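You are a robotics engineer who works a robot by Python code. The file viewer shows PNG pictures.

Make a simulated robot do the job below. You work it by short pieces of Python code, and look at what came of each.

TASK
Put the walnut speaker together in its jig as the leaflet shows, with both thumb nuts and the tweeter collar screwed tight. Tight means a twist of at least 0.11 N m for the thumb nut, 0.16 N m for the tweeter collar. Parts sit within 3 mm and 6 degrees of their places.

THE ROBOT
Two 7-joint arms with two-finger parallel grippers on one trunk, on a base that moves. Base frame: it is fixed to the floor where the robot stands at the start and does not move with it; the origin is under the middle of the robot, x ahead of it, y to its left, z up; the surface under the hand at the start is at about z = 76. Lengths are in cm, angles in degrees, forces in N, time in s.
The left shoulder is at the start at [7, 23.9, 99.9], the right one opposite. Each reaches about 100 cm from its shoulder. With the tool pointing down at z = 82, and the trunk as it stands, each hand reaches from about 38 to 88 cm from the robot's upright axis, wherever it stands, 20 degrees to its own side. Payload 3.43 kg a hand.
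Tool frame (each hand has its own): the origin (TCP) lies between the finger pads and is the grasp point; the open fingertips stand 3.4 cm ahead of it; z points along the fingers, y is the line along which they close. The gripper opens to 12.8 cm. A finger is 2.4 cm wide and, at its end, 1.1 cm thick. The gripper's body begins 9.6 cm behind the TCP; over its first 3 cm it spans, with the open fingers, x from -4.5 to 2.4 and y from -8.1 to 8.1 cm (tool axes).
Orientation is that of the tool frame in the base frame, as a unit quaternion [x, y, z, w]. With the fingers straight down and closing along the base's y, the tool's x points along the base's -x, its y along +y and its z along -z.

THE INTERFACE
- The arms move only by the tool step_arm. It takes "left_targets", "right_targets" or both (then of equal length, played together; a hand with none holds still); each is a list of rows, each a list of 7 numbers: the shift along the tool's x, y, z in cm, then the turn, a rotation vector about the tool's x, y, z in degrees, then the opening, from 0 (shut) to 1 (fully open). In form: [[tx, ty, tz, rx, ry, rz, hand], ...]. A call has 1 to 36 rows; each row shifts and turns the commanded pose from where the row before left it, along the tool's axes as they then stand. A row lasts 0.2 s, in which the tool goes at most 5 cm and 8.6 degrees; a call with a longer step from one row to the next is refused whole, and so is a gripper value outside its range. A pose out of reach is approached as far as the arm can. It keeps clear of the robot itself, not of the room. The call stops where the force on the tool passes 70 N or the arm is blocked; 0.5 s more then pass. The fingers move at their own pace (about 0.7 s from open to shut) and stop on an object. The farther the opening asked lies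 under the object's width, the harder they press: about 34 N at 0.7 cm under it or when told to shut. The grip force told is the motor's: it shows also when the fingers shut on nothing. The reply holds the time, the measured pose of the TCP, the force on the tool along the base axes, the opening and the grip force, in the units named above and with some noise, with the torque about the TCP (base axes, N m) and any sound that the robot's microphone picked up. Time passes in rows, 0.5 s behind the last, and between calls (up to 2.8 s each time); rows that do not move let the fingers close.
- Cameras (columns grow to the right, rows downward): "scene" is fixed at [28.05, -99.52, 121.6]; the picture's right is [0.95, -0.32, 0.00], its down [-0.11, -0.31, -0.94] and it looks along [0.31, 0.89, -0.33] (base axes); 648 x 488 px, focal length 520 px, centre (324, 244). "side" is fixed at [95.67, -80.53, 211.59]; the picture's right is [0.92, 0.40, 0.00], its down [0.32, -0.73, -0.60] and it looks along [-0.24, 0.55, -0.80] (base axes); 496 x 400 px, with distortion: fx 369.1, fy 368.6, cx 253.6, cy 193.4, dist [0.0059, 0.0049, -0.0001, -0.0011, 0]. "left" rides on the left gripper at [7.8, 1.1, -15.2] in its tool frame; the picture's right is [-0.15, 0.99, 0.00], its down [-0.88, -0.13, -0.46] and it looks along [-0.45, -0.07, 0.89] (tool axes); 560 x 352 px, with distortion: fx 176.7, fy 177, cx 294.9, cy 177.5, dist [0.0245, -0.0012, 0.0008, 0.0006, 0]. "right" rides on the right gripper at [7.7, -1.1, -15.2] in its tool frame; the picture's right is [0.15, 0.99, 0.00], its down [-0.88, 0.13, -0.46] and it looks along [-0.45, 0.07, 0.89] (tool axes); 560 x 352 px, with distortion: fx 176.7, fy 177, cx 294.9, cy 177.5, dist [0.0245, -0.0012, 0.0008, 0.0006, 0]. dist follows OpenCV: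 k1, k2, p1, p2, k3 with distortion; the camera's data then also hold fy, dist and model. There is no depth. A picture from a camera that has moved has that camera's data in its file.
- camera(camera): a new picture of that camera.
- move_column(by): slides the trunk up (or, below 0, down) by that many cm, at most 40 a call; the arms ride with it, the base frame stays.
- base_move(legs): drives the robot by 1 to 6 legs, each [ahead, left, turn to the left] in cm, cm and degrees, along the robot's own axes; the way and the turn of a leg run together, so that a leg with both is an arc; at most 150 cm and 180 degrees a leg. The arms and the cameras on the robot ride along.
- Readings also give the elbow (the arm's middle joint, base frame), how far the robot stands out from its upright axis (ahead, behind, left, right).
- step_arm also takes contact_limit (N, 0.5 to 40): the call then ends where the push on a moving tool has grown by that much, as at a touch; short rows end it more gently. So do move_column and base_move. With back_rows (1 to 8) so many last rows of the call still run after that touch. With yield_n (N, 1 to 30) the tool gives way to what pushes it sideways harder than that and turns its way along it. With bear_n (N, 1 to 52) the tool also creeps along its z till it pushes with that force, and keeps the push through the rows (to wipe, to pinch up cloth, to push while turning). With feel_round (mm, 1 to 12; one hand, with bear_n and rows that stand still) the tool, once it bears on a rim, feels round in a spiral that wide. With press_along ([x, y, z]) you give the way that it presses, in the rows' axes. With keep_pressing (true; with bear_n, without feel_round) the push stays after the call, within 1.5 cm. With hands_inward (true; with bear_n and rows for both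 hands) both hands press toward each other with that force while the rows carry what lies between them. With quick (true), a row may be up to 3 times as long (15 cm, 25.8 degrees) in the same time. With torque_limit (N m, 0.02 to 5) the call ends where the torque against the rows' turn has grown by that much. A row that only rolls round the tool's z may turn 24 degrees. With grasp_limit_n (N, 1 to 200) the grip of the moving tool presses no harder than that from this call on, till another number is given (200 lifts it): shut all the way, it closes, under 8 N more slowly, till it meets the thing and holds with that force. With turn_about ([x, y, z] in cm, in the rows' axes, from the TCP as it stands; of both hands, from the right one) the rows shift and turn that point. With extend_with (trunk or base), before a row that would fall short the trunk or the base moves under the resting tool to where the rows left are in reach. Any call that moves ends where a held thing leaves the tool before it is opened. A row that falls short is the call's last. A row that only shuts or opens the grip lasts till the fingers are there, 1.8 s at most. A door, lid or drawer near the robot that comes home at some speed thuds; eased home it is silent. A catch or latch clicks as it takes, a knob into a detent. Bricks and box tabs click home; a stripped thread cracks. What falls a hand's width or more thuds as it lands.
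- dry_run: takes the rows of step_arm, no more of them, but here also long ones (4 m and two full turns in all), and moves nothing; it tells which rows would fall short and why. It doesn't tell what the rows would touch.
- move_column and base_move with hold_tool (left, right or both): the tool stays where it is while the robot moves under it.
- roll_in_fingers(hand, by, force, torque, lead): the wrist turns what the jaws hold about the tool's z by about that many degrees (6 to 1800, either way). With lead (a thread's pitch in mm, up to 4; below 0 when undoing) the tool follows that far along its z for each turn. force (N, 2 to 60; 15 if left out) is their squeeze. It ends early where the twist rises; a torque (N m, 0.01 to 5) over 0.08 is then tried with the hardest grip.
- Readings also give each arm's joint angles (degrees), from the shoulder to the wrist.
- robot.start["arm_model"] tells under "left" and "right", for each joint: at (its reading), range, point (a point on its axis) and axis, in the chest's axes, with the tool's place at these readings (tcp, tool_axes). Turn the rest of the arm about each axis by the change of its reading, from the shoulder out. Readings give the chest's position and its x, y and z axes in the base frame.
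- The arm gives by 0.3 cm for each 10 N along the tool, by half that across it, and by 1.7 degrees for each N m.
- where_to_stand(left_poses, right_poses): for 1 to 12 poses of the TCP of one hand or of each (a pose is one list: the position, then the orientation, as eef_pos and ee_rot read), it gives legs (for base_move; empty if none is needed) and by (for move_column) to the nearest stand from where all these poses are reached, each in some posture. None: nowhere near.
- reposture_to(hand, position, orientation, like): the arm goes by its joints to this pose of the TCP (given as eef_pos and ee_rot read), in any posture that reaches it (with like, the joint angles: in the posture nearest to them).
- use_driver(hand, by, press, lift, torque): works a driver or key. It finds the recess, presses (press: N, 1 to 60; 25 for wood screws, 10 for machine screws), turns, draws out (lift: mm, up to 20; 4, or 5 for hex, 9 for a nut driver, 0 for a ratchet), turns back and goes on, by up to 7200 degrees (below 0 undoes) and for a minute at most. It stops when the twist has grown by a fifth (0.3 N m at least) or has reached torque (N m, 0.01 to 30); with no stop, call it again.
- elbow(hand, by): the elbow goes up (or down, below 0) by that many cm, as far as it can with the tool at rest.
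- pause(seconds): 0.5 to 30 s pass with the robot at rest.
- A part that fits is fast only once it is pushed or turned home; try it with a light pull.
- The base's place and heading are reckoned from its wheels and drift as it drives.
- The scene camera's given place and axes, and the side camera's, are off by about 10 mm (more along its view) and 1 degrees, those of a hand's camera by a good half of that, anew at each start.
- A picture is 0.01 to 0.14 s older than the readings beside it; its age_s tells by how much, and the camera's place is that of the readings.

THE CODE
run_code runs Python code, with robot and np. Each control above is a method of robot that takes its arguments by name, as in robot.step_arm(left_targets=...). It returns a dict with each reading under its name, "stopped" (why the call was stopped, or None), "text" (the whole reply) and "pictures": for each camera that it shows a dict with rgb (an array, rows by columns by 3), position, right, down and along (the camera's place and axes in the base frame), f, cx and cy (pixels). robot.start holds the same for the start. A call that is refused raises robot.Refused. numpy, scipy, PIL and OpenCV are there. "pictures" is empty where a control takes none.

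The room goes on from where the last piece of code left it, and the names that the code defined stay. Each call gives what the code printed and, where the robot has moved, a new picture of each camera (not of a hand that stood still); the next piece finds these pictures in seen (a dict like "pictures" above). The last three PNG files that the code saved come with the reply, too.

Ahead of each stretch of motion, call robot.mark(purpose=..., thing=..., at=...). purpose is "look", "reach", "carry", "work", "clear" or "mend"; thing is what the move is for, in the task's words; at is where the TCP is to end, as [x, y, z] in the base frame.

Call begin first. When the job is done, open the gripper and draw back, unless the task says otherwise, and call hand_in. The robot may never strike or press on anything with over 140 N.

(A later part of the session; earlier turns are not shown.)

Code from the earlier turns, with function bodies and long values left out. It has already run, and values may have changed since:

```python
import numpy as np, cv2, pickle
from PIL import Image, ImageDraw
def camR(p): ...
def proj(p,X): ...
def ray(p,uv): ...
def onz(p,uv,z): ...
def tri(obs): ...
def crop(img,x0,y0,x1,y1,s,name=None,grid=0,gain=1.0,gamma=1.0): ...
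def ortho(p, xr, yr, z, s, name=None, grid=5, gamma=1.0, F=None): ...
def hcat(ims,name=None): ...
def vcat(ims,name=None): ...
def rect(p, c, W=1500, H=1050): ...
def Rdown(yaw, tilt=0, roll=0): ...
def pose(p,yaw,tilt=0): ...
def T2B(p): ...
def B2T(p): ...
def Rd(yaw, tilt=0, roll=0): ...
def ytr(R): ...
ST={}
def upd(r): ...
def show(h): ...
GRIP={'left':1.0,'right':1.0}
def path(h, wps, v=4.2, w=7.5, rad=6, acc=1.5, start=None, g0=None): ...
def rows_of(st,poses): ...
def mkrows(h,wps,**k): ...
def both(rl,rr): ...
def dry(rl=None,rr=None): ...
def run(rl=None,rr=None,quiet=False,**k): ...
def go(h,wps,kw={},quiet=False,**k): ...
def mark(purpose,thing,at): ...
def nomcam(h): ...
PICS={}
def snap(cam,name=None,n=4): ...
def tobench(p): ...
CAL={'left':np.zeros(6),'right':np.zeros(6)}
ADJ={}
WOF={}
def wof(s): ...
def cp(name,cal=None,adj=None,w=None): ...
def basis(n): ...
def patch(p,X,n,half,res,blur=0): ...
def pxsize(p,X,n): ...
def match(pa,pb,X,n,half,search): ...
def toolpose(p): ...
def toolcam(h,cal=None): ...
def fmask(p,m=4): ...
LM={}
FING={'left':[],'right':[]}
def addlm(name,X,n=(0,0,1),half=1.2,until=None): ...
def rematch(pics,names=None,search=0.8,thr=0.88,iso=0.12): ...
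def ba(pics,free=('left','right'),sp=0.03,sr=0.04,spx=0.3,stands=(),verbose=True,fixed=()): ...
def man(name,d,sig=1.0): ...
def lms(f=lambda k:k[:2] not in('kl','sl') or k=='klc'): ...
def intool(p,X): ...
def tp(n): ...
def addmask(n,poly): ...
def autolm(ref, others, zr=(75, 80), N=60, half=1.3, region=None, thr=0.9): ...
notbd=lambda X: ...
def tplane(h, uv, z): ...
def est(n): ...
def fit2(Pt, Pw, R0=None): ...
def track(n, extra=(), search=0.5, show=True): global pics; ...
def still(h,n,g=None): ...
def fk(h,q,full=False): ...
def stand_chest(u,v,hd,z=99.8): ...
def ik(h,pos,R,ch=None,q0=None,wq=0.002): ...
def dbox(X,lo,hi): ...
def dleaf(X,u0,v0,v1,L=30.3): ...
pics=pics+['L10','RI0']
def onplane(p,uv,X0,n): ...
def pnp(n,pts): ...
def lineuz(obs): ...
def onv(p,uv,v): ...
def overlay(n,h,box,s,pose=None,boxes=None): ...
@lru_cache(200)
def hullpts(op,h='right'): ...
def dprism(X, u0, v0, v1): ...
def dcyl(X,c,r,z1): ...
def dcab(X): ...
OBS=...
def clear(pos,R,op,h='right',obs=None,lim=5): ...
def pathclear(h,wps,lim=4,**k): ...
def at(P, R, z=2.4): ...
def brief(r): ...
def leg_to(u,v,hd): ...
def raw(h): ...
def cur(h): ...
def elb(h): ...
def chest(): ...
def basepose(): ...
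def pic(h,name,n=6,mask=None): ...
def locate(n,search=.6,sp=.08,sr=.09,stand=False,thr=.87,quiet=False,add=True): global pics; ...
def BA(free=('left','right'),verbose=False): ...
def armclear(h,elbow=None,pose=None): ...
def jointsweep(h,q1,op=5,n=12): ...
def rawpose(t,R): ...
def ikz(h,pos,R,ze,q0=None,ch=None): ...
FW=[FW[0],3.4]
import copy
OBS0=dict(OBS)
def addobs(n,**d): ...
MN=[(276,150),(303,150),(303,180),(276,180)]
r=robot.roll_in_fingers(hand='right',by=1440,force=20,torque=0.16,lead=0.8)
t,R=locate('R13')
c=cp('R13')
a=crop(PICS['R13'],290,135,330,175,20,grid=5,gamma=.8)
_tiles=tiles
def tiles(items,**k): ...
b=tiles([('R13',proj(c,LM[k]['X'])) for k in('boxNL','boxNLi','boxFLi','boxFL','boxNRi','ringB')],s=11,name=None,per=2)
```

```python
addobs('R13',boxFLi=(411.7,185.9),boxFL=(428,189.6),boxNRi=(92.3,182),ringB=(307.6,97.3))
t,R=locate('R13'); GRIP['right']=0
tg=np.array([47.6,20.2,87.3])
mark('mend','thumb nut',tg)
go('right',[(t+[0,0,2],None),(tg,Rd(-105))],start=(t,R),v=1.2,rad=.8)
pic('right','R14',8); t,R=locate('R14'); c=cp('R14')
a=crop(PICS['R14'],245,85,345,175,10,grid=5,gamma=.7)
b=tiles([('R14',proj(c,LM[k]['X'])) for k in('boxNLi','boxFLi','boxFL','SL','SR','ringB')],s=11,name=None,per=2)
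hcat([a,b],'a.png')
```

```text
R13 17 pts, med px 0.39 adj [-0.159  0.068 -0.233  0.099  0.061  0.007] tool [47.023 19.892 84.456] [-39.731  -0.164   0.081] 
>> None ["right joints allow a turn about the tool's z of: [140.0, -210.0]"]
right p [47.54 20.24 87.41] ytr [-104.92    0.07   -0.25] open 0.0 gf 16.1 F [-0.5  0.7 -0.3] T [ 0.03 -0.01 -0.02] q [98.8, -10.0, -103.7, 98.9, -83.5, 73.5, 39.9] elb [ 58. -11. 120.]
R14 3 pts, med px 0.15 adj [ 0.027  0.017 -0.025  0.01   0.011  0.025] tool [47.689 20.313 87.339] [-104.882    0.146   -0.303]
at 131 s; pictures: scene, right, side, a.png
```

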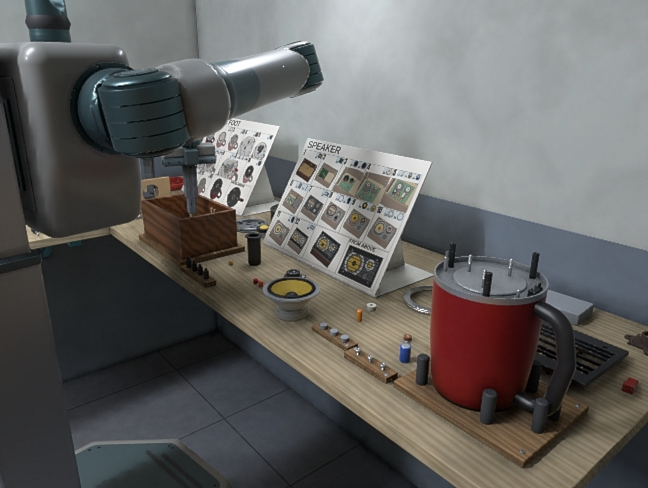

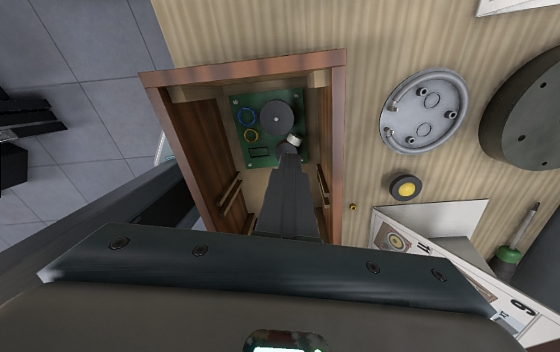

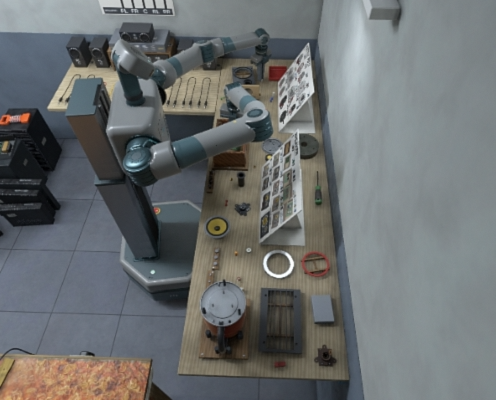

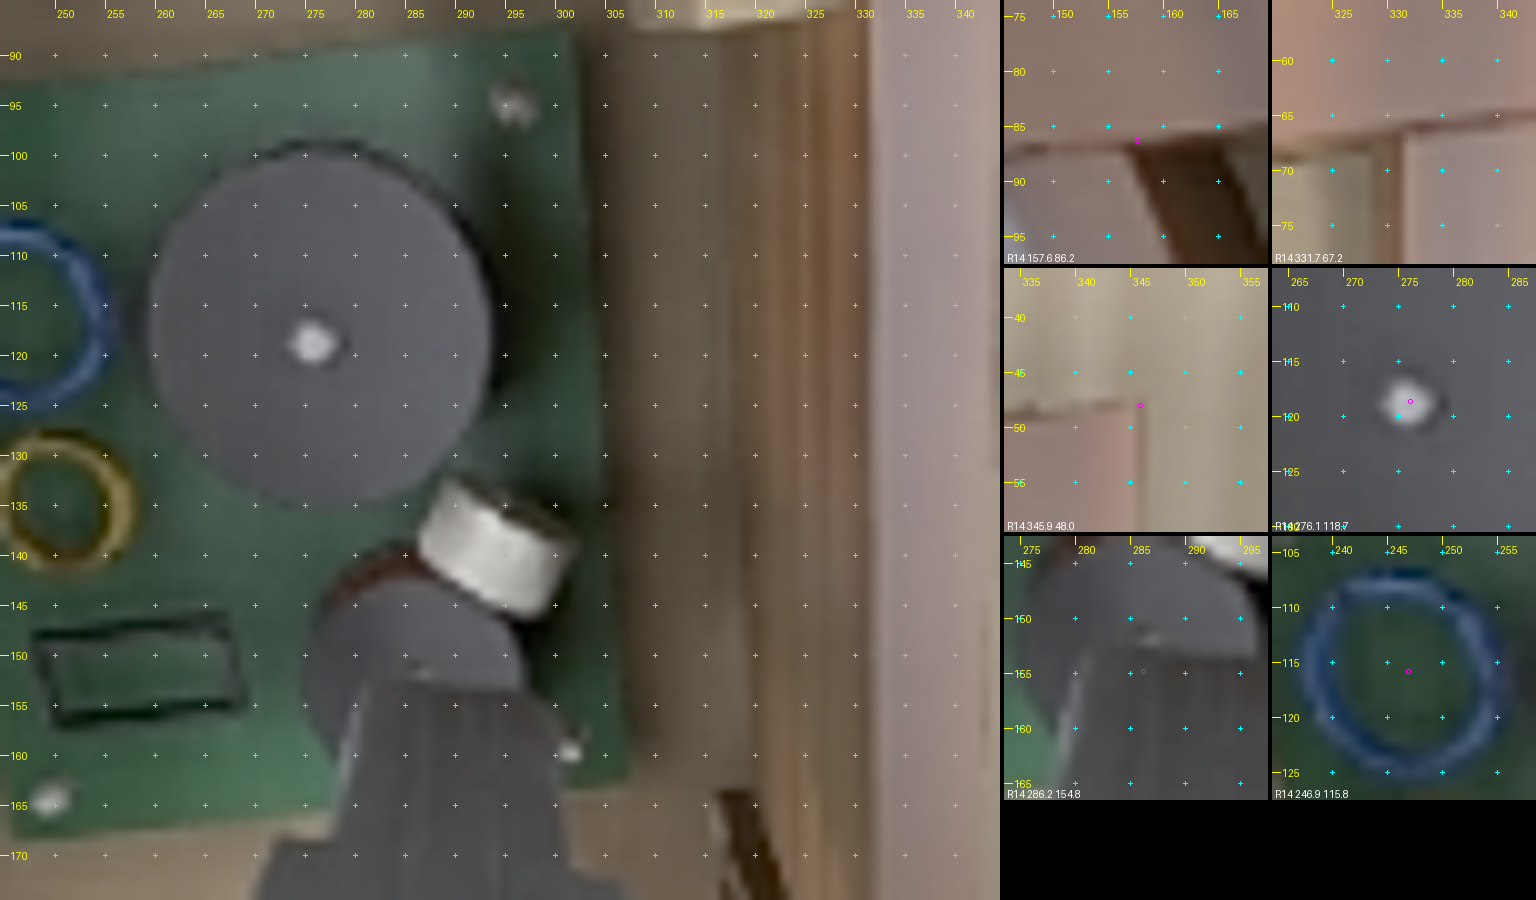

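```python
addobs('R14',boxNLi=(156.6,86.8),boxFLi=(331.4,66.3),boxFL=(346,47.6),SL=(275.7,118.7),ringB=(246.3,116.1),pNR=(249.6,164.4),pFR=(301.4,159.7),ringY=(250.7,135.0))
t,R=locate('R14')
print(tri([(cp('R13'),(306.1,157.5)),(cp('R14'),(294.0,139.2))]))
def fitcircle(n,pts,z):
    X=onz(cp(n),np.array(pts,float),z)[:,:2]; A=np.c_[2*X,np.ones(len(X))]; s=np.linalg.lstsq(A,(X**2).sum(1),rcond=None)[0]; return s[:2],np.sqrt(s[2]+s[:2]@s[:2])
for z in(79.8,80.05,80.3): print(z,fitcircle('R14',[(259.3,117),(276.5,99.3),(293.7,118.5),(276.5,135.5),(264,129.5),(288,104.7)],z),fitcircle('R13',[(302.7,133),(320,113.3),(319,151.8),(307,146),(307,120.5)],z),fitcircle('R11',[(271.3,105),(289.5,85.5),(308.6,105),(289.5,125.5)],z))
def cylpts(c,ax,r,h):
    e1,e2=basis(ax); a=np.linspace(0,2*np.pi,40)[:,None]; ax=np.array(ax)/np.linalg.norm(ax)
    return [c+s*h/2*ax+r*(np.cos(a)*e1+np.sin(a)*e2) for s in(1,-1)]
def draw(n,box,s,curves,gamma=.7):
    p=cp(n); im=crop(p,*box,s,gamma=gamma,grid=5); d=ImageDraw.Draw(im)
    for i,C_ in enumerate(curves):
        U=(proj(p,C_)-box[:2]+.5)*s; d.line([tuple(u) for u in U],fill=[(255,0,0),(0,255,0),(0,128,255),(255,0,255)][i%4])
    return im
X,_=tri([(cp('R13'),(306.1,157.5)),(cp('R14'),(294.0,139.2))]); ax=[np.cos(np.radians(55)),np.sin(np.radians(55)),0]
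cv=cylpts(X,ax,.9,1.0)
hcat([draw('R13',(290,140,325,175),20,cv),draw('R14',(277,122,312,157),20,cv)],'a.png')
```

```text
R14 11 pts, med px 0.23 adj [ 0.049  0.013 -0.077  0.009 -0.025  0.003] tool [47.718 20.31  87.287] [-104.904    0.138   -0.267] 
(array([48.329, 21.435, 79.251]), [array([-0.1,  0.1]), array([-0.1, -0.1])])
79.8 (array([46.515, 24.342]), np.float64(2.097748090753127)) (array([46.552, 24.392]), np.float64(2.1325005383346607)) (array([46.506, 24.367]), np.float64(2.1123213576210085))
80.05 (array([46.544, 24.377]), np.float64(2.0744408093097997)) (array([46.483, 24.387]), np.float64(2.10544647358408)) (array([46.508, 24.389]), np.float64(2.0879538200449943))
80.3 (array([46.572, 24.412]), np.float64(2.0511335278662637)) (array([46.414, 24.383]), np.float64(2.078392408832558)) (array([46.51 , 24.412]), np.float64(2.0635862824689224))
at 131 s; pictures: a.png
```

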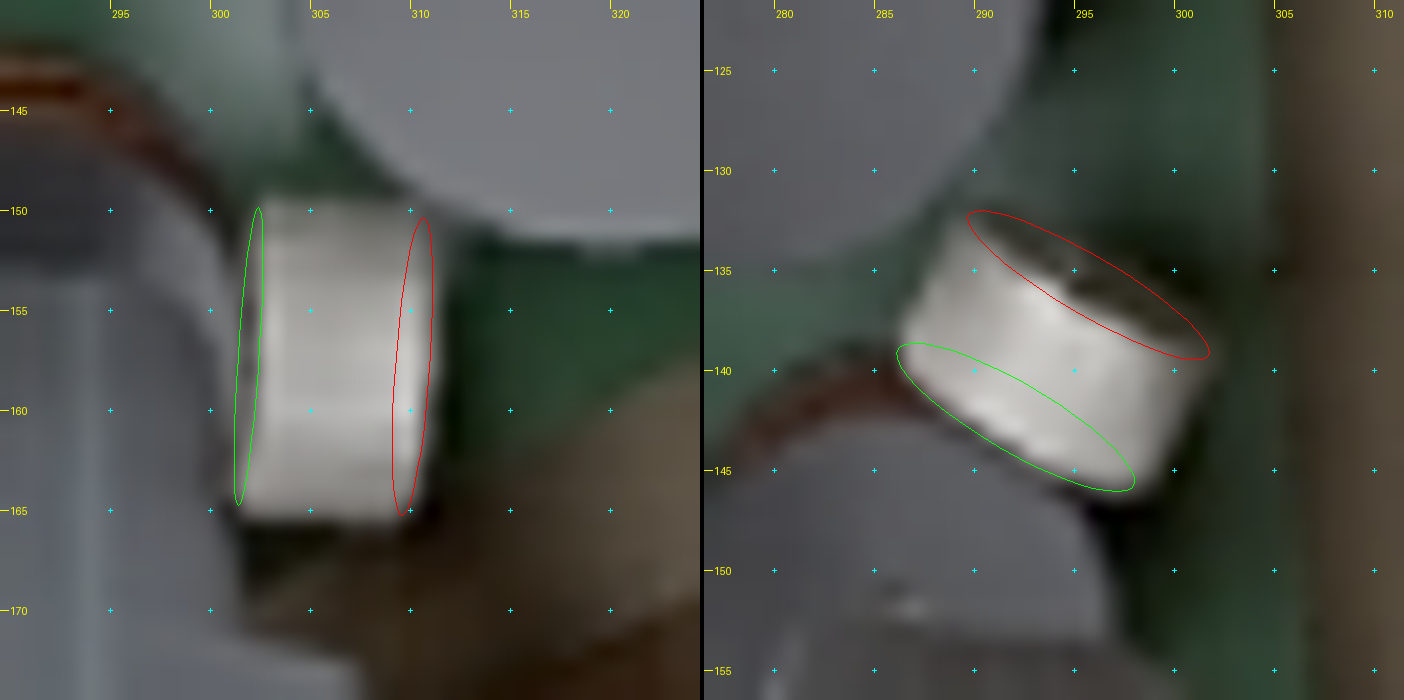

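```python
NF=X.copy()
N2,e=tri([(cp('RI0'),(201.3,103.2)),(cp('R6'),(170.5,71.3))]); print(N2,e)
N2=onz(cp('RI0'),(201.3,103.2),77.15); print(N2)
t,R=est('R14'); tg=np.array([N2[0],N2[1],84.5])
wr=[(t+[0.5,-1,7],None,0),((55,-12,95),Rd(-50),.2),((55.5,-35,92),Rd(-5),.28),(tg,Rd(0),.28)]
print(pathclear('right',wr,rad=[3,10,4],start=(t,R)))
rr=mkrows('right',wr,rad=[3,10,4],start=(t,R),v=4,acc=2)
txt=robot.dry_run(right_targets=rr)['text']; print(txt)
if 'every row' in txt:
    mark('reach','thumb nut',tg); run(None,rr)
    pic('right','R15',8); locate('R15')
    hcat([crop(PICS['R15'],262,125,317,180,13,grid=5),crop(PICS['R15'],100,40,260,200,5,grid=20)],'a.png')
```

```text
[ 56.074 -38.551  76.448] [array([0.2, 0.2]), array([-0.2, -0.3])]
[ 56.049 -38.243  77.15 ]
{'cab': (2.0, 'finger', [48.0, 20.0, 88.0])}
every row is in reach
>> None ["right joints allow a turn about the tool's z of: [290.0, -50.0]"]
right p [ 55.76 -38.44  84.69] ytr [-0.03  0.23 -0.04] open 3.61 gf 0.0 F [ 0.9  0.5 -0.4] T [-0.01 -0.01 -0.02] q [93.6, 77.5, -106.3, 130.5, -98.0, 79.6, -118.3] elb [ 37. -67. 115.]
R15 13 pts, med px 0.48 adj [-0.058 -0.105 -0.14  -0.09   0.047  0.022] tool [ 55.794 -38.652  84.625] [ 0.107  0.269 -0.108]
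at 137 s; pictures: scene, right, side, a.png
```

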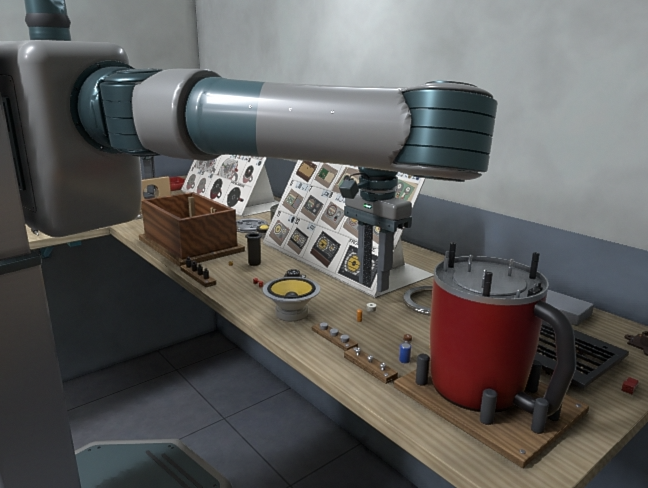

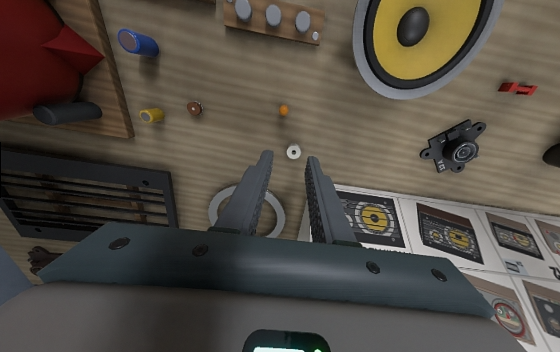

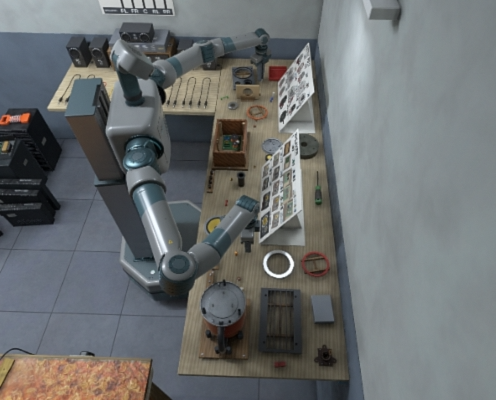

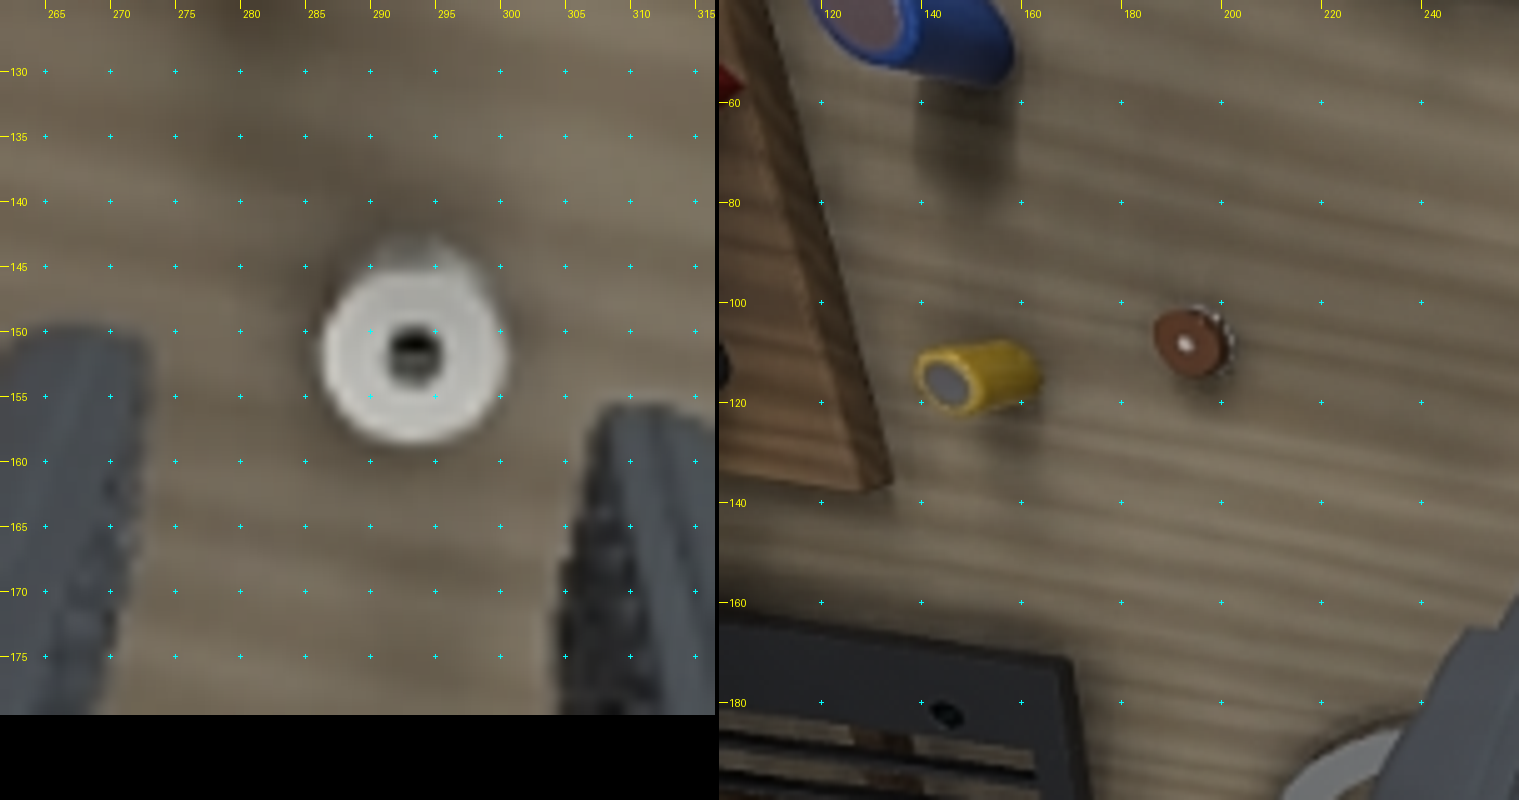

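```python
print('kettle top',tri([(cp('SC1'),(491,278)),(cp('SI1'),(223.3,302.8))]))
print('post',tri([(cp('SC1'),(452.3,242.7)),(cp('SI1'),(224.2,280))]))
print('nut2',tri([(cp('RI0'),(201.3,103.2)),(cp('R15'),(293.4,151.9)),(cp('R6'),(170.5,71.3))]))
print('yellow top',tri([(cp('R15'),(145,116)),(cp('RI0'),(94,110.7))]),'blue',tri([(cp('R15'),(128,40)),(cp('RI0'),(113.5,80))]))
hcat([crop(PICS['SC1'],420,230,590,450,4,grid=20),crop(PICS['SI1'],195,270,255,365,9,grid=10),crop(PICS['RI0'],100,65,160,125,7,grid=10)],'a.png')
```

```text
kettle top (array([ 48.709, -67.544,  94.203]), [array([-0.3, -0.2]), array([0. , 0.1])])
post (array([ 48.675, -60.86 ,  97.48 ]), [array([0.3, 0.2]), array([-0.1, -0.1])])
nut2 (array([ 56.091, -38.159,  77.19 ]), [array([0.3, 0.1]), array([ 0.1, -0.2]), array([-0.4, -0.1])])
yellow top (array([ 52.434, -48.893,  90.501]), [array([-51.3,  22.3]), array([11.3, -9.2])]) blue (array([ 47.275, -54.552,  79.303]), [array([ 0.4, -0.1]), array([-0.1,  0.1])])
at 137 s; pictures: a.png
```

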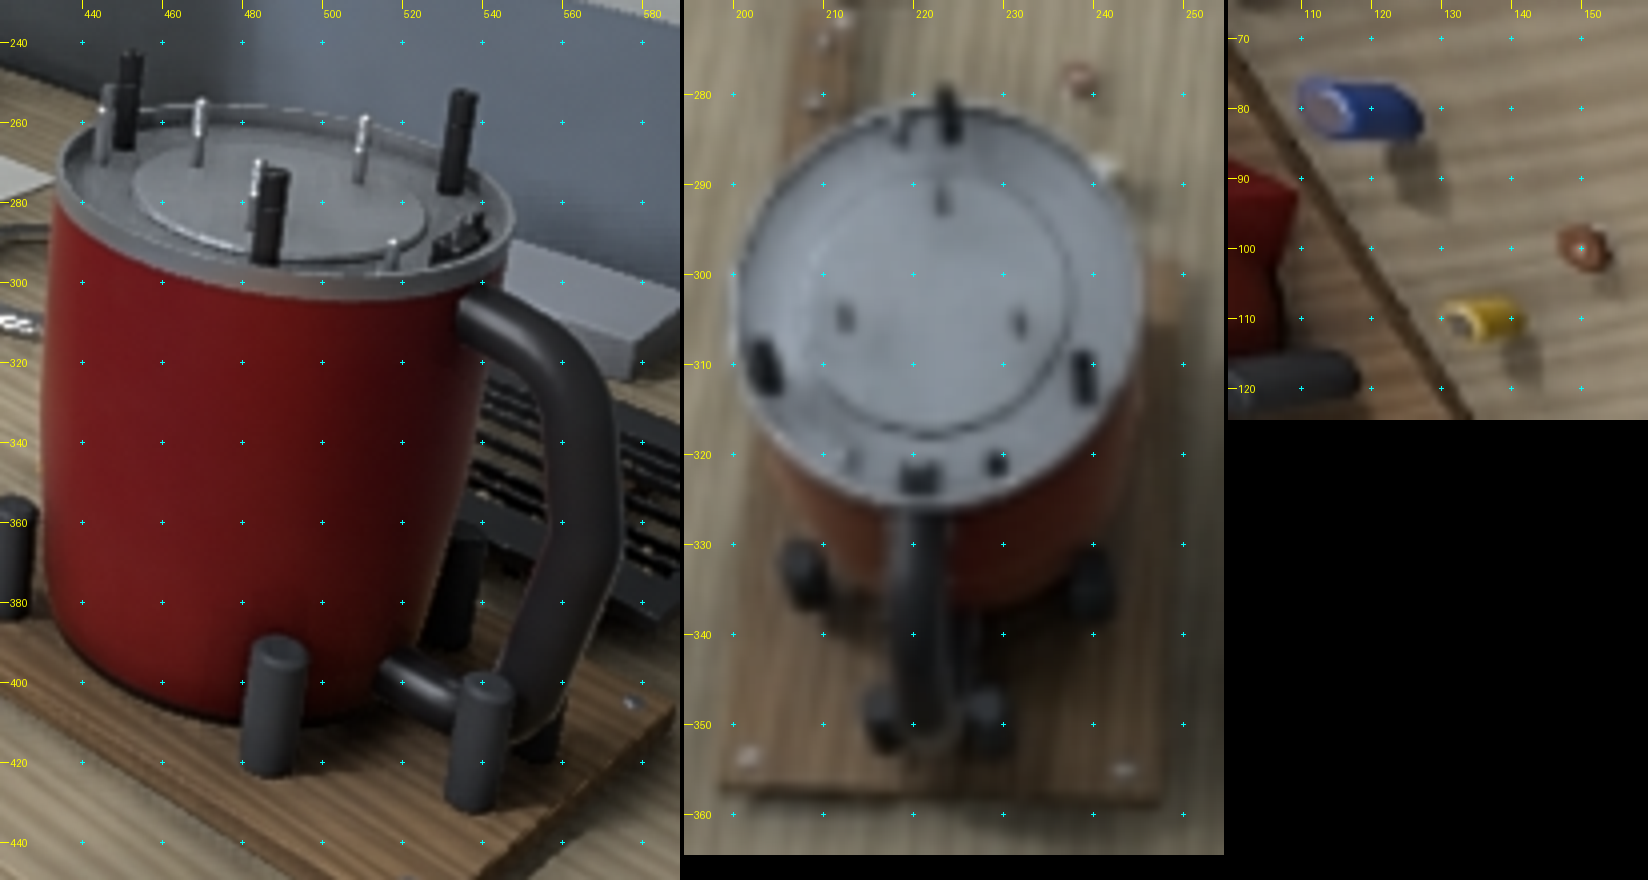

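```python
OBS['kettle']=lambda X:np.minimum(dcyl(X,(48.7,-67.5),7.5,94.6),dcyl(X,(48.7,-67.5),7.0,97.7))
N=onz(cp('R15'),(293.4,151.9),77.17); print(N)
tg=np.array([N[0],N[1],79.6])
mark('reach','thumb nut',tg)
rr=mkrows('right',[(tg+[0,0,1.5],Rd(0),.25),(tg,None,.24)],start=est('R15'),v=1.2,rad=1)
run(None,rr+[[0,0,0,0,0,0,.05]],grasp_limit_n=30)
pic('right','R16',8,mask=MN); t,R=locate('R16'); snap('scene','SC3',8); ADJ['SC3']=ADJ['SC1']
hcat([crop(PICS['R16'],265,140,315,190,14,grid=5,gamma=.7),crop(PICS['SC3'],350,270,395,320,16,grid=5),crop(PICS['SC1'],350,270,395,320,8,grid=5)],'a.png')
print(proj(cp('SC3'),t+R.apply([[1.2,-1,3.4],[1.2,-1,2.75],[-1.2,-2,3.4],[0,0,3.65],[0,0,2.4]])))
```

```text
[ 56.126 -38.165  77.17 ]
>> None ["right joints allow a turn about the tool's z of: [290.0, -50.0]"]
right p [ 55.98 -37.85  79.55] ytr [-0.03  0.02  0.11] open 1.81 gf 27.6 F [ 0.8  0.4 -0.4] T [ 0.05 -0.04  0.01] q [87.1, 74.8, -108.5, 127.8, -104.1, 73.6, -116.7] elb [ 39. -65. 113.]
R16 5 pts, med px 0.94 adj [-0.085 -0.047 -0.117 -0.067 -0.089  0.16 ] tool [ 56.198 -38.063  79.418] [0.193 0.111 0.01 ] 
[[370.17  311.622]
 [370.304 308.618]
 [382.383 309.91 ]
 [370.787 309.265]
 [371.044 303.555]]
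at 139 s; pictures: scene, right, side, a.png
```

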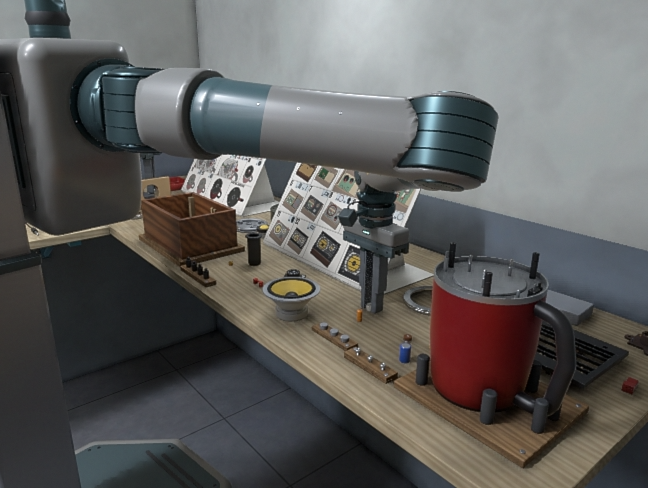

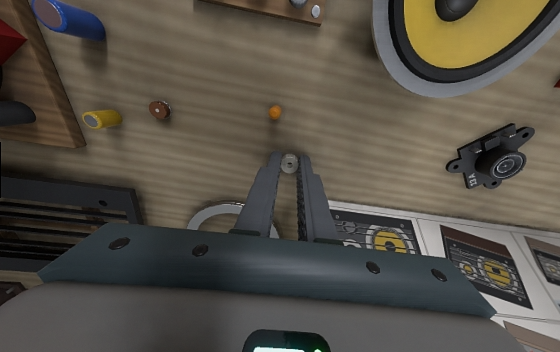

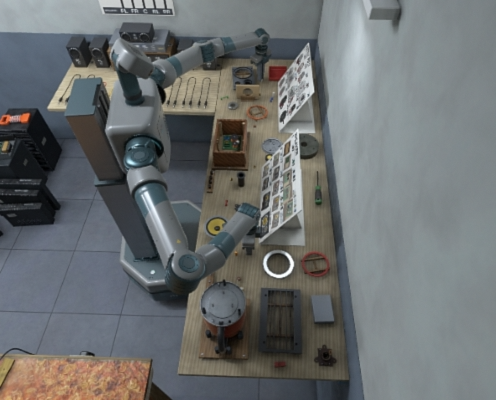

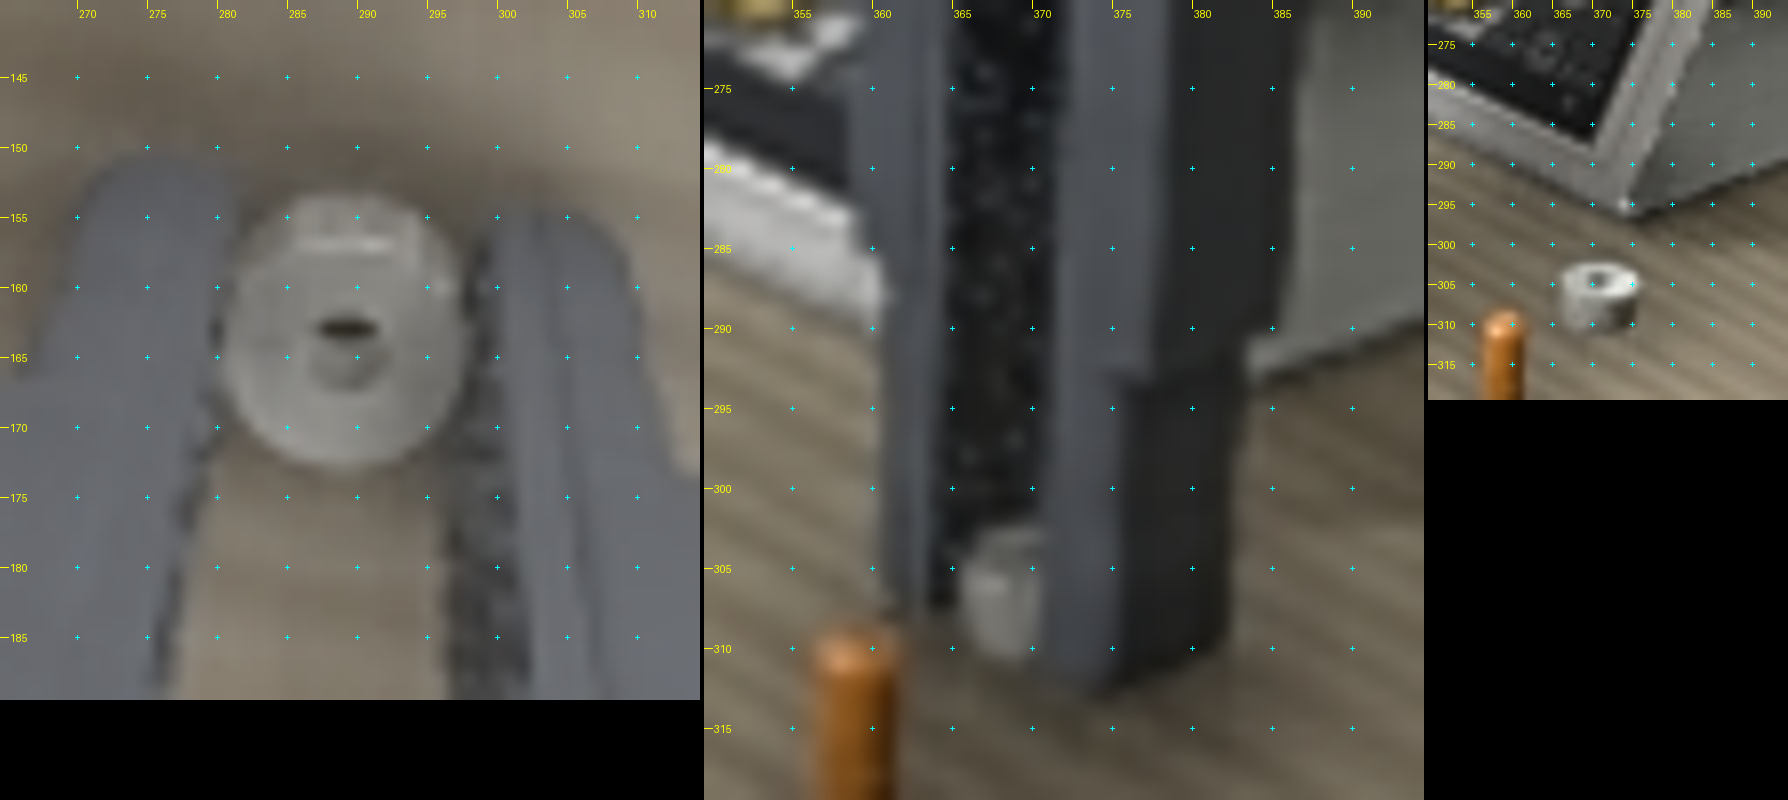

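```python
bak=copy.deepcopy((CAL,ADJ,WOF,LM,FW,FING))
# test 1: no finger data at all
FG=copy.deepcopy(FING); FING={'left':[],'right':[]}
ba(pics,sp=.08,sr=.09,stands=(1,2),verbose=False)
def mount(h):
    tc=toolcam(h); return tc['position']
for h in('left','right'):
    tc=toolcam(h); print(h,CAL[h],mount(h),'tc z',LM['tc']['X'][2])
    for z in(2.75,3.4):
        print(' z',z,[np.round(onz(tc,uv,z)[:2],2).tolist()+[o] for s,xs,o,uv in FG[h] if o>12 or o<5])
for st in(0,1,2):
    for h in('left','right'):
        A=[(n,np.round(ADJ[n][:3],2).tolist()) for n in pics if PICS[n]['cam']==h and PICS[n].get('stand',0)==st]; print(st,h,A)
```

```text
left [-0.252  0.037 -0.127 -0.15   0.21   0.176] [  7.861   0.894 -15.33 ] tc z 75.97262434853366
 z 2.75 [[1.34, -6.29, 12.81], [-0.86, -6.23, 12.81], [1.4, 6.4, 12.81], [-0.89, 6.41, 12.81], [1.31, -2.38, 4.89], [-0.9, -2.35, 4.89], [1.37, 2.55, 4.89]]
 z 3.4 [[1.1, -6.55, 12.81], [-1.18, -6.48, 12.81], [1.17, 6.59, 12.81], [-1.21, 6.61, 12.81], [1.08, -2.5, 4.89], [-1.21, -2.47, 4.89], [1.13, 2.61, 4.89]]
right [ 0.54   0.159  0.627  0.05   0.402 -0.104] [  7.456  -0.544 -14.714] tc z 75.97262434853366
 z 2.75 [[1.43, -6.23, 12.79], [-0.72, -6.25, 12.79], [1.42, 6.29, 12.79], [-0.7, 6.26, 12.79], [1.48, -1.86, 3.64], [1.42, 1.83, 3.64]]
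 z 3.4 [[1.21, -6.44, 12.79], [-1.02, -6.47, 12.79], [1.19, 6.55, 12.79], [-1.0, 6.51, 12.79], [1.26, -1.91, 3.64], [1.19, 1.92, 3.64]]
0 left [('LE0', [-0.03, 0.01, -0.11]), ('L1', [-0.01, 0.11, -0.01]), ('L2', [0.04, 0.02, -0.04]), ('L3', [0.01, 0.02, 0.14]), ('L4', [0.05, -0.05, 0.08]), ('L5', [0.01, 0.04, 0.09]), ('L6', [-0.02, -0.08, 0.01]), ('L7', [0.15, -0.03, -0.13]), ('L10', [-0.13, -0.05, -0.05]), ('L9', [-0.06, -0.02, -0.04])]
0 right [('RI0', [-0.0, 0.01, 0.02])]
1 left [('L11', [-0.01, -0.01, 0.05]), ('L12', [-0.0, -0.03, 0.02]), ('L13', [0.02, 0.01, -0.01])]
1 right [('R1', [0.07, 0.06, 0.04]), ('R2', [-0.07, 0.03, 0.05]), ('R3', [-0.01, -0.05, -0.04])]
2 left [('L15', [-0.0, 0.0, -0.02]), ('L16', [0.03, 0.02, 0.06]), ('L17', [0.08, 0.03, -0.07]), ('L18', [0.01, 0.01, -0.01]), ('L19', [-0.02, -0.04, 0.04])]
2 right [('R6', [-0.01, -0.04, 0.07]), ('R7', [0.02, 0.01, 0.09]), ('R8', [-0.06, -0.05, 0.03]), ('R9', [-0.06, 0.01, -0.06]), ('R10', [-0.02, -0.06, -0.01]), ('R11', [0.07, 0.02, 0.01]), ('R12', [-0.01, 0.03, 0.02]), ('R13', [-0.04, 0.06, -0.13]), ('R14', [-0.03, -0.05, 0.0]), ('R15', [0.03, -0.0, -0.08]), ('R16', [0.0, 0.05, -0.03])]
at 139 s; pictures: none, as the robot has not moved
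```

```python
FING=FG
src=open('lib4b.py').read()
src=src.replace("FW[0],FW[1],np.concatenate([LM","FW[0],FW[1],FW[2],np.concatenate([LM").replace("o4=o3+2","o4=o3+3").replace("[xs*fw[0],s*o/2,fw[1]]","[xs*fw[0],s*(o*fw[1]+fw[2])/2,3.4]").replace("(fw[1]-FZ[0])/FZ[1]]","(fw[1]-1)/.05,fw[2]/.2]")
exec(src[src.index('def ba('):src.index('FW=[1.15]')]); open('lib4c.py','w').write(src)
FW=[1.15,1.02,.1]
ba(pics,sp=.07,sr=.08,stands=(1,2),verbose=False); print(CAL,WOF,FW,LM['tc']['X'])
for h in('left','right'):
    tc=toolcam(h); print(h,mount(h),[np.round(onz(tc,uv,3.4)[:2],2).tolist()+[o] for s,xs,o,uv in FG[h] if o>12 or o<5])
for n,uv in(('R10',(289.1,164.1)),('R16',(289.2,164.8))):
    t,R=est(n); print(n,t,R.inv().apply(onz(cp(n),uv,77.15)-t))
for k in('SL','SR','ringY','ringB','pNR','pFR','boxNL','boxNLi','boxFLi','boxFR','boxNRi','nut1'): print(k,LM[k]['X'])
print(tri([(cp('R13'),(306.1,157.5)),(cp('R14'),(294.0,139.2))]))
print('nut2',tri([(cp('RI0'),(201.3,103.2)),(cp('R15'),(293.4,151.9)),(cp('R16'),(289.2,164.8))]))
```

```text
{'left': array([-0.316,  0.016, -0.125, -0.152,  0.207,  0.141]), 'right': array([ 0.51 ,  0.221,  0.611,  0.042,  0.395, -0.159])} {1: array([-0.242, -0.057, -0.005]), 2: array([-0.07 ,  0.284, -0.114])} [np.float64(1.1448745603244923), np.float64(1.007888817964924), np.float64(0.16902499303142815)] [33.755 46.931 75.964]
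left [  7.888   0.834 -15.319] [[1.13, -6.61, 12.81], [-1.15, -6.54, 12.81], [1.2, 6.53, 12.81], [-1.17, 6.55, 12.81], [1.11, -2.56, 4.89], [-1.18, -2.53, 4.89], [1.17, 2.55, 4.89]]
right [  7.404  -0.566 -14.756] [[1.13, -6.48, 12.79], [-1.11, -6.51, 12.79], [1.13, 6.54, 12.79], [-1.07, 6.5, 12.79], [1.19, -1.94, 3.64], [1.13, 1.89, 3.64]]
R10 [44.25  -7.332 79.485] [ 0.284 -0.01   2.333]
R16 [ 56.132 -38.051  79.5  ] [0.201 0.011 2.349]
SL [46.353 24.412 80.417]
SR [46.923 19.823 80.35 ]
ringY [42.448 22.447 78.529]
ringB [42.465 24.859 78.464]
pNR [41.345 18.248 78.334]
pFR [48.891 18.163 78.277]
boxNL [37.76  29.534 87.086]
boxNLi [38.726 28.542 87.096]
boxFLi [51.68  28.455 87.1  ]
boxFR [52.512  6.528 87.093]
boxNRi [38.619  7.573 87.042]
nut1 [44.185 -7.143 77.039]
(array([48.167, 21.44 , 79.036]), [array([-0.1,  0.1]), array([-0.1, -0.1])])
nut2 (array([ 55.877, -38.088,  77.201]), [array([-0.,  0.]), array([0.4, 0.3]), array([-0.4, -0.4])])
at 139 s; pictures: none, as the robot has not moved
```

```python
SR=LM['SR']['X'].copy(); SL=LM['SL']['X'].copy(); ZS=80.4
_f=OBS0['cab']; OBS['cab']=lambda X:_f(X-[-.17,0,.6])
t,R=est('R16'); Nt=R.inv().apply(onz(cp('R16'),(289.2,164.8),77.1)-t); print(Nt)
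RN=Rd(90); tg=np.array([SR[0],SR[1]+.7,ZS+1.15+2.2])-RN.apply(Nt)
wr=[(t+[0,0,13],None),((54,-5,95),Rd(45)),(tg+[0,-.3,8.5],Rd(88)),(tg,RN)]
print(pathclear('right',wr,rad=[6,10,4],start=(t,R),g0=.14))
rr=mkrows('right',wr,rad=[6,10,4],start=(t,R),v=3.8,acc=2)
txt=robot.dry_run(right_targets=rr)['text']; print(txt)
if 'every row' in txt:
    mark('carry','thumb nut',tg); run(None,rr)
    pic('right','R17',8,mask=MN); locate('R17'); c=cp('R17')
    a=crop(PICS['R17'],235,100,345,210,9,grid=10,gamma=.7)
    b=tiles([('R17',proj(c,LM[k]['X'])) for k in('boxNRi','boxFRi','boxFR','SR','pNR','pFR')],s=11,name=None,per=2)
    hcat([a,b],'a.png')
```

```text
[0.179 0.013 2.399]
{'table': (0.8, 'finger', [56.0, -38.0, 80.0]), 'leafS': (2.6, 'finger', [56.0, -38.0, 80.0]), 'cab': (2.0, 'finger', [47.0, 21.0, 87.0])}
every row is in reach
>> None ["right joints allow a turn about the tool's z of: [320.0, -10.0]"]
right p [46.97 20.75 86.41] ytr [89.79  0.03  0.16] open 1.81 gf 27.0 F [-0.1 -1.   0.3] T [ 0.06 -0.01  0.01] q [91.1, -9.9, -98.9, 98.3, -90.4, 80.6, -153.6] elb [ 58. -11. 116.]
R17 few matches 1
R17 1 pts, med px -1.00 adj None tool [47.095 20.867 86.535] [89.848  0.228  0.202]
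at 145 s; pictures: scene, right, side, a.png
```

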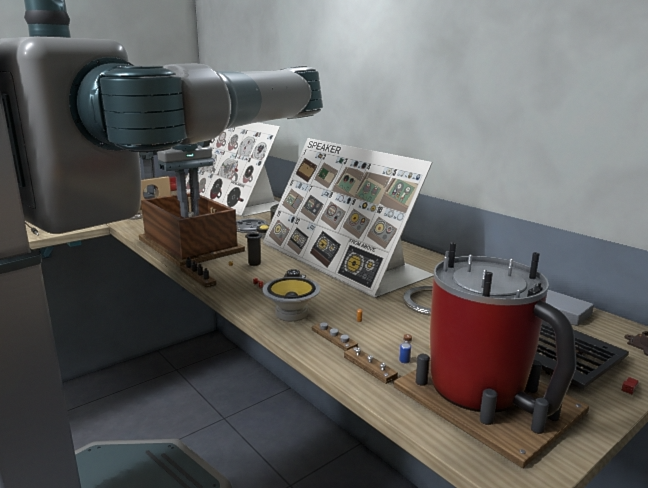

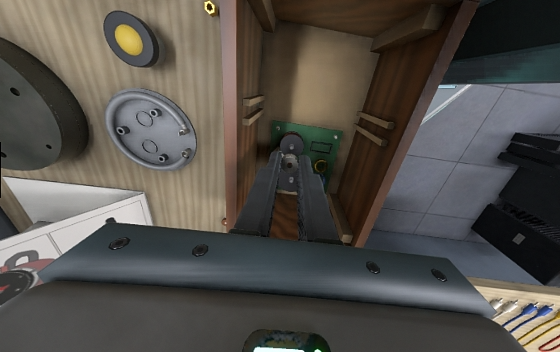

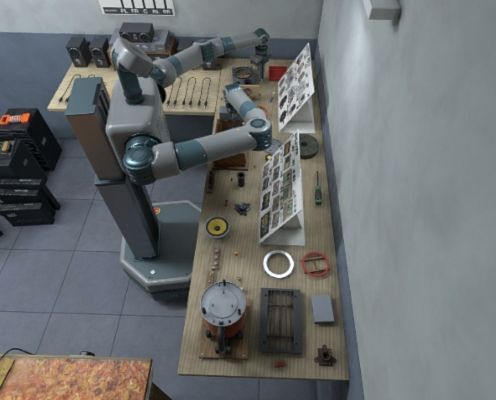

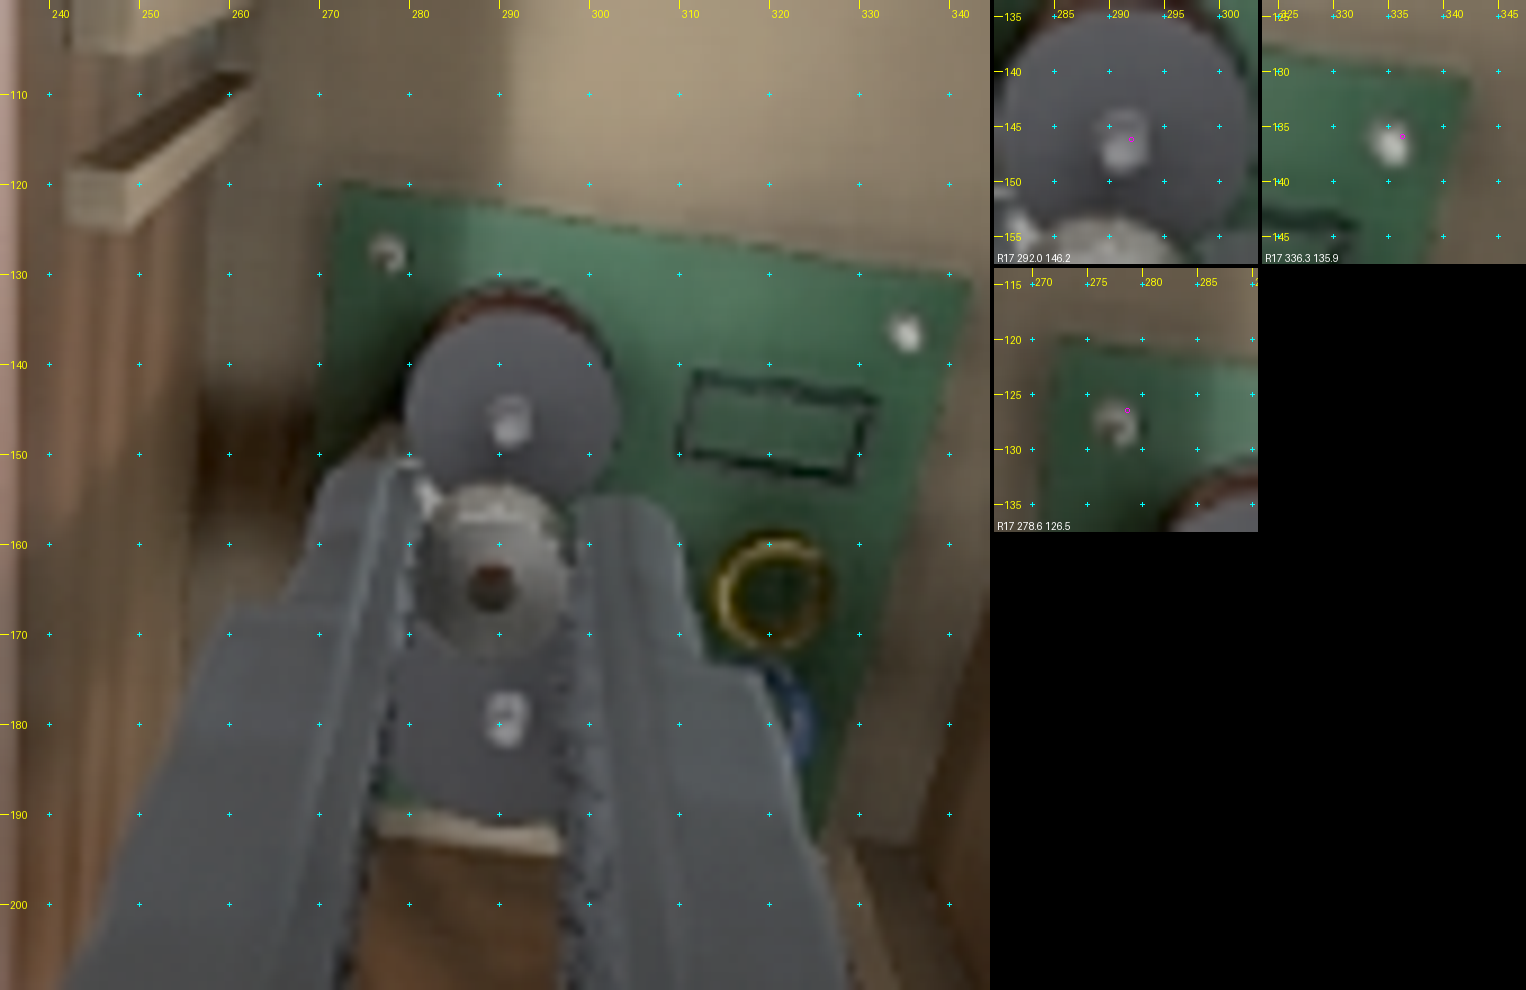

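```python
def BA(free=('left','right'),verbose=False):
    ba(pics,free=free,sp=.07,sr=.08,stands=tuple(s for s in WOF if s>0),verbose=verbose); print({k:v.round(2) for k,v in CAL.items()},{k:v.round(2) for k,v in WOF.items()})
addobs('R17',SR=(291.3,147.4),SL=(290.8,180.7),pNR=(335.6,137.1),pFR=(277.8,128.3),ringY=(320.6,165.9))
locate('R17'); BA()
t,R=est('R17'); SR=LM['SR']['X'].copy(); SL=LM['SL']['X'].copy(); ZS=(SR[2]+SL[2])/2
Nt=tplane('right',(289.2,164.8),2.4); S=onz(cp('R17'),(291.3,147.4),ZS); print(ADJ['R17'],Nt,S,SR,SL)
tg=np.array([S[0],S[1],ZS+1.15])-R.apply(Nt)
mark('carry','thumb nut',tg)
go('right',[(tg+[0,0,.7],Rd(90)),(tg-[0,0,.7],None)],start=(t,R),v=.3,rad=.3,acc=1,kw=dict(contact_limit=3))
pic('right','R18',8,mask=MN); c=cp('R18')
crop(PICS['R18'],250,110,350,200,10,'a.png',grid=5,gamma=.7)
```

```text
R17 6 pts, med px 0.20 adj [-0.05  -0.109 -0.043 -0.057  0.029  0.044] tool [47.031 20.742 86.485] [89.892  0.171  0.231] 
{'left': array([-0.32,  0.02, -0.15, -0.15,  0.21,  0.14]), 'right': array([ 0.51,  0.22,  0.59,  0.04,  0.4 , -0.15])} {1: array([-0.24, -0.07, -0.  ]), 2: array([-0.08,  0.26, -0.11])}
[-0.049 -0.061 -0.058 -0.039  0.038  0.051] [0.182 0.016 2.4  ] [46.906 19.846 80.43 ] [46.907 19.839 80.422] [46.339 24.411 80.439]
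>> stopped in row 12 (right hand): the force on the tool changed by as much as was asked; the commanded pose now lies on the row's line, as far along as the tool got ["right joints allow a turn about the tool's z of: [330.0, -10.0]", "stopped in row 12 (right hand): the force on the tool changed by as much as was asked; the commanded pose now lies on the row's line, as far along as the tool got"]
right p [47.06 20.14 83.81] ytr [89.7  -0.19 -0.13] open 1.81 gf 27.4 F [-0.1 -0.6  0.1] T [-0.04 -0.    0.  ] q [89.2, -9.6, -101.2, 98.5, -92.8, 79.4, -153.2] elb [ 59. -11. 114.]
at 148 s; pictures: scene, right, side, a.png
```

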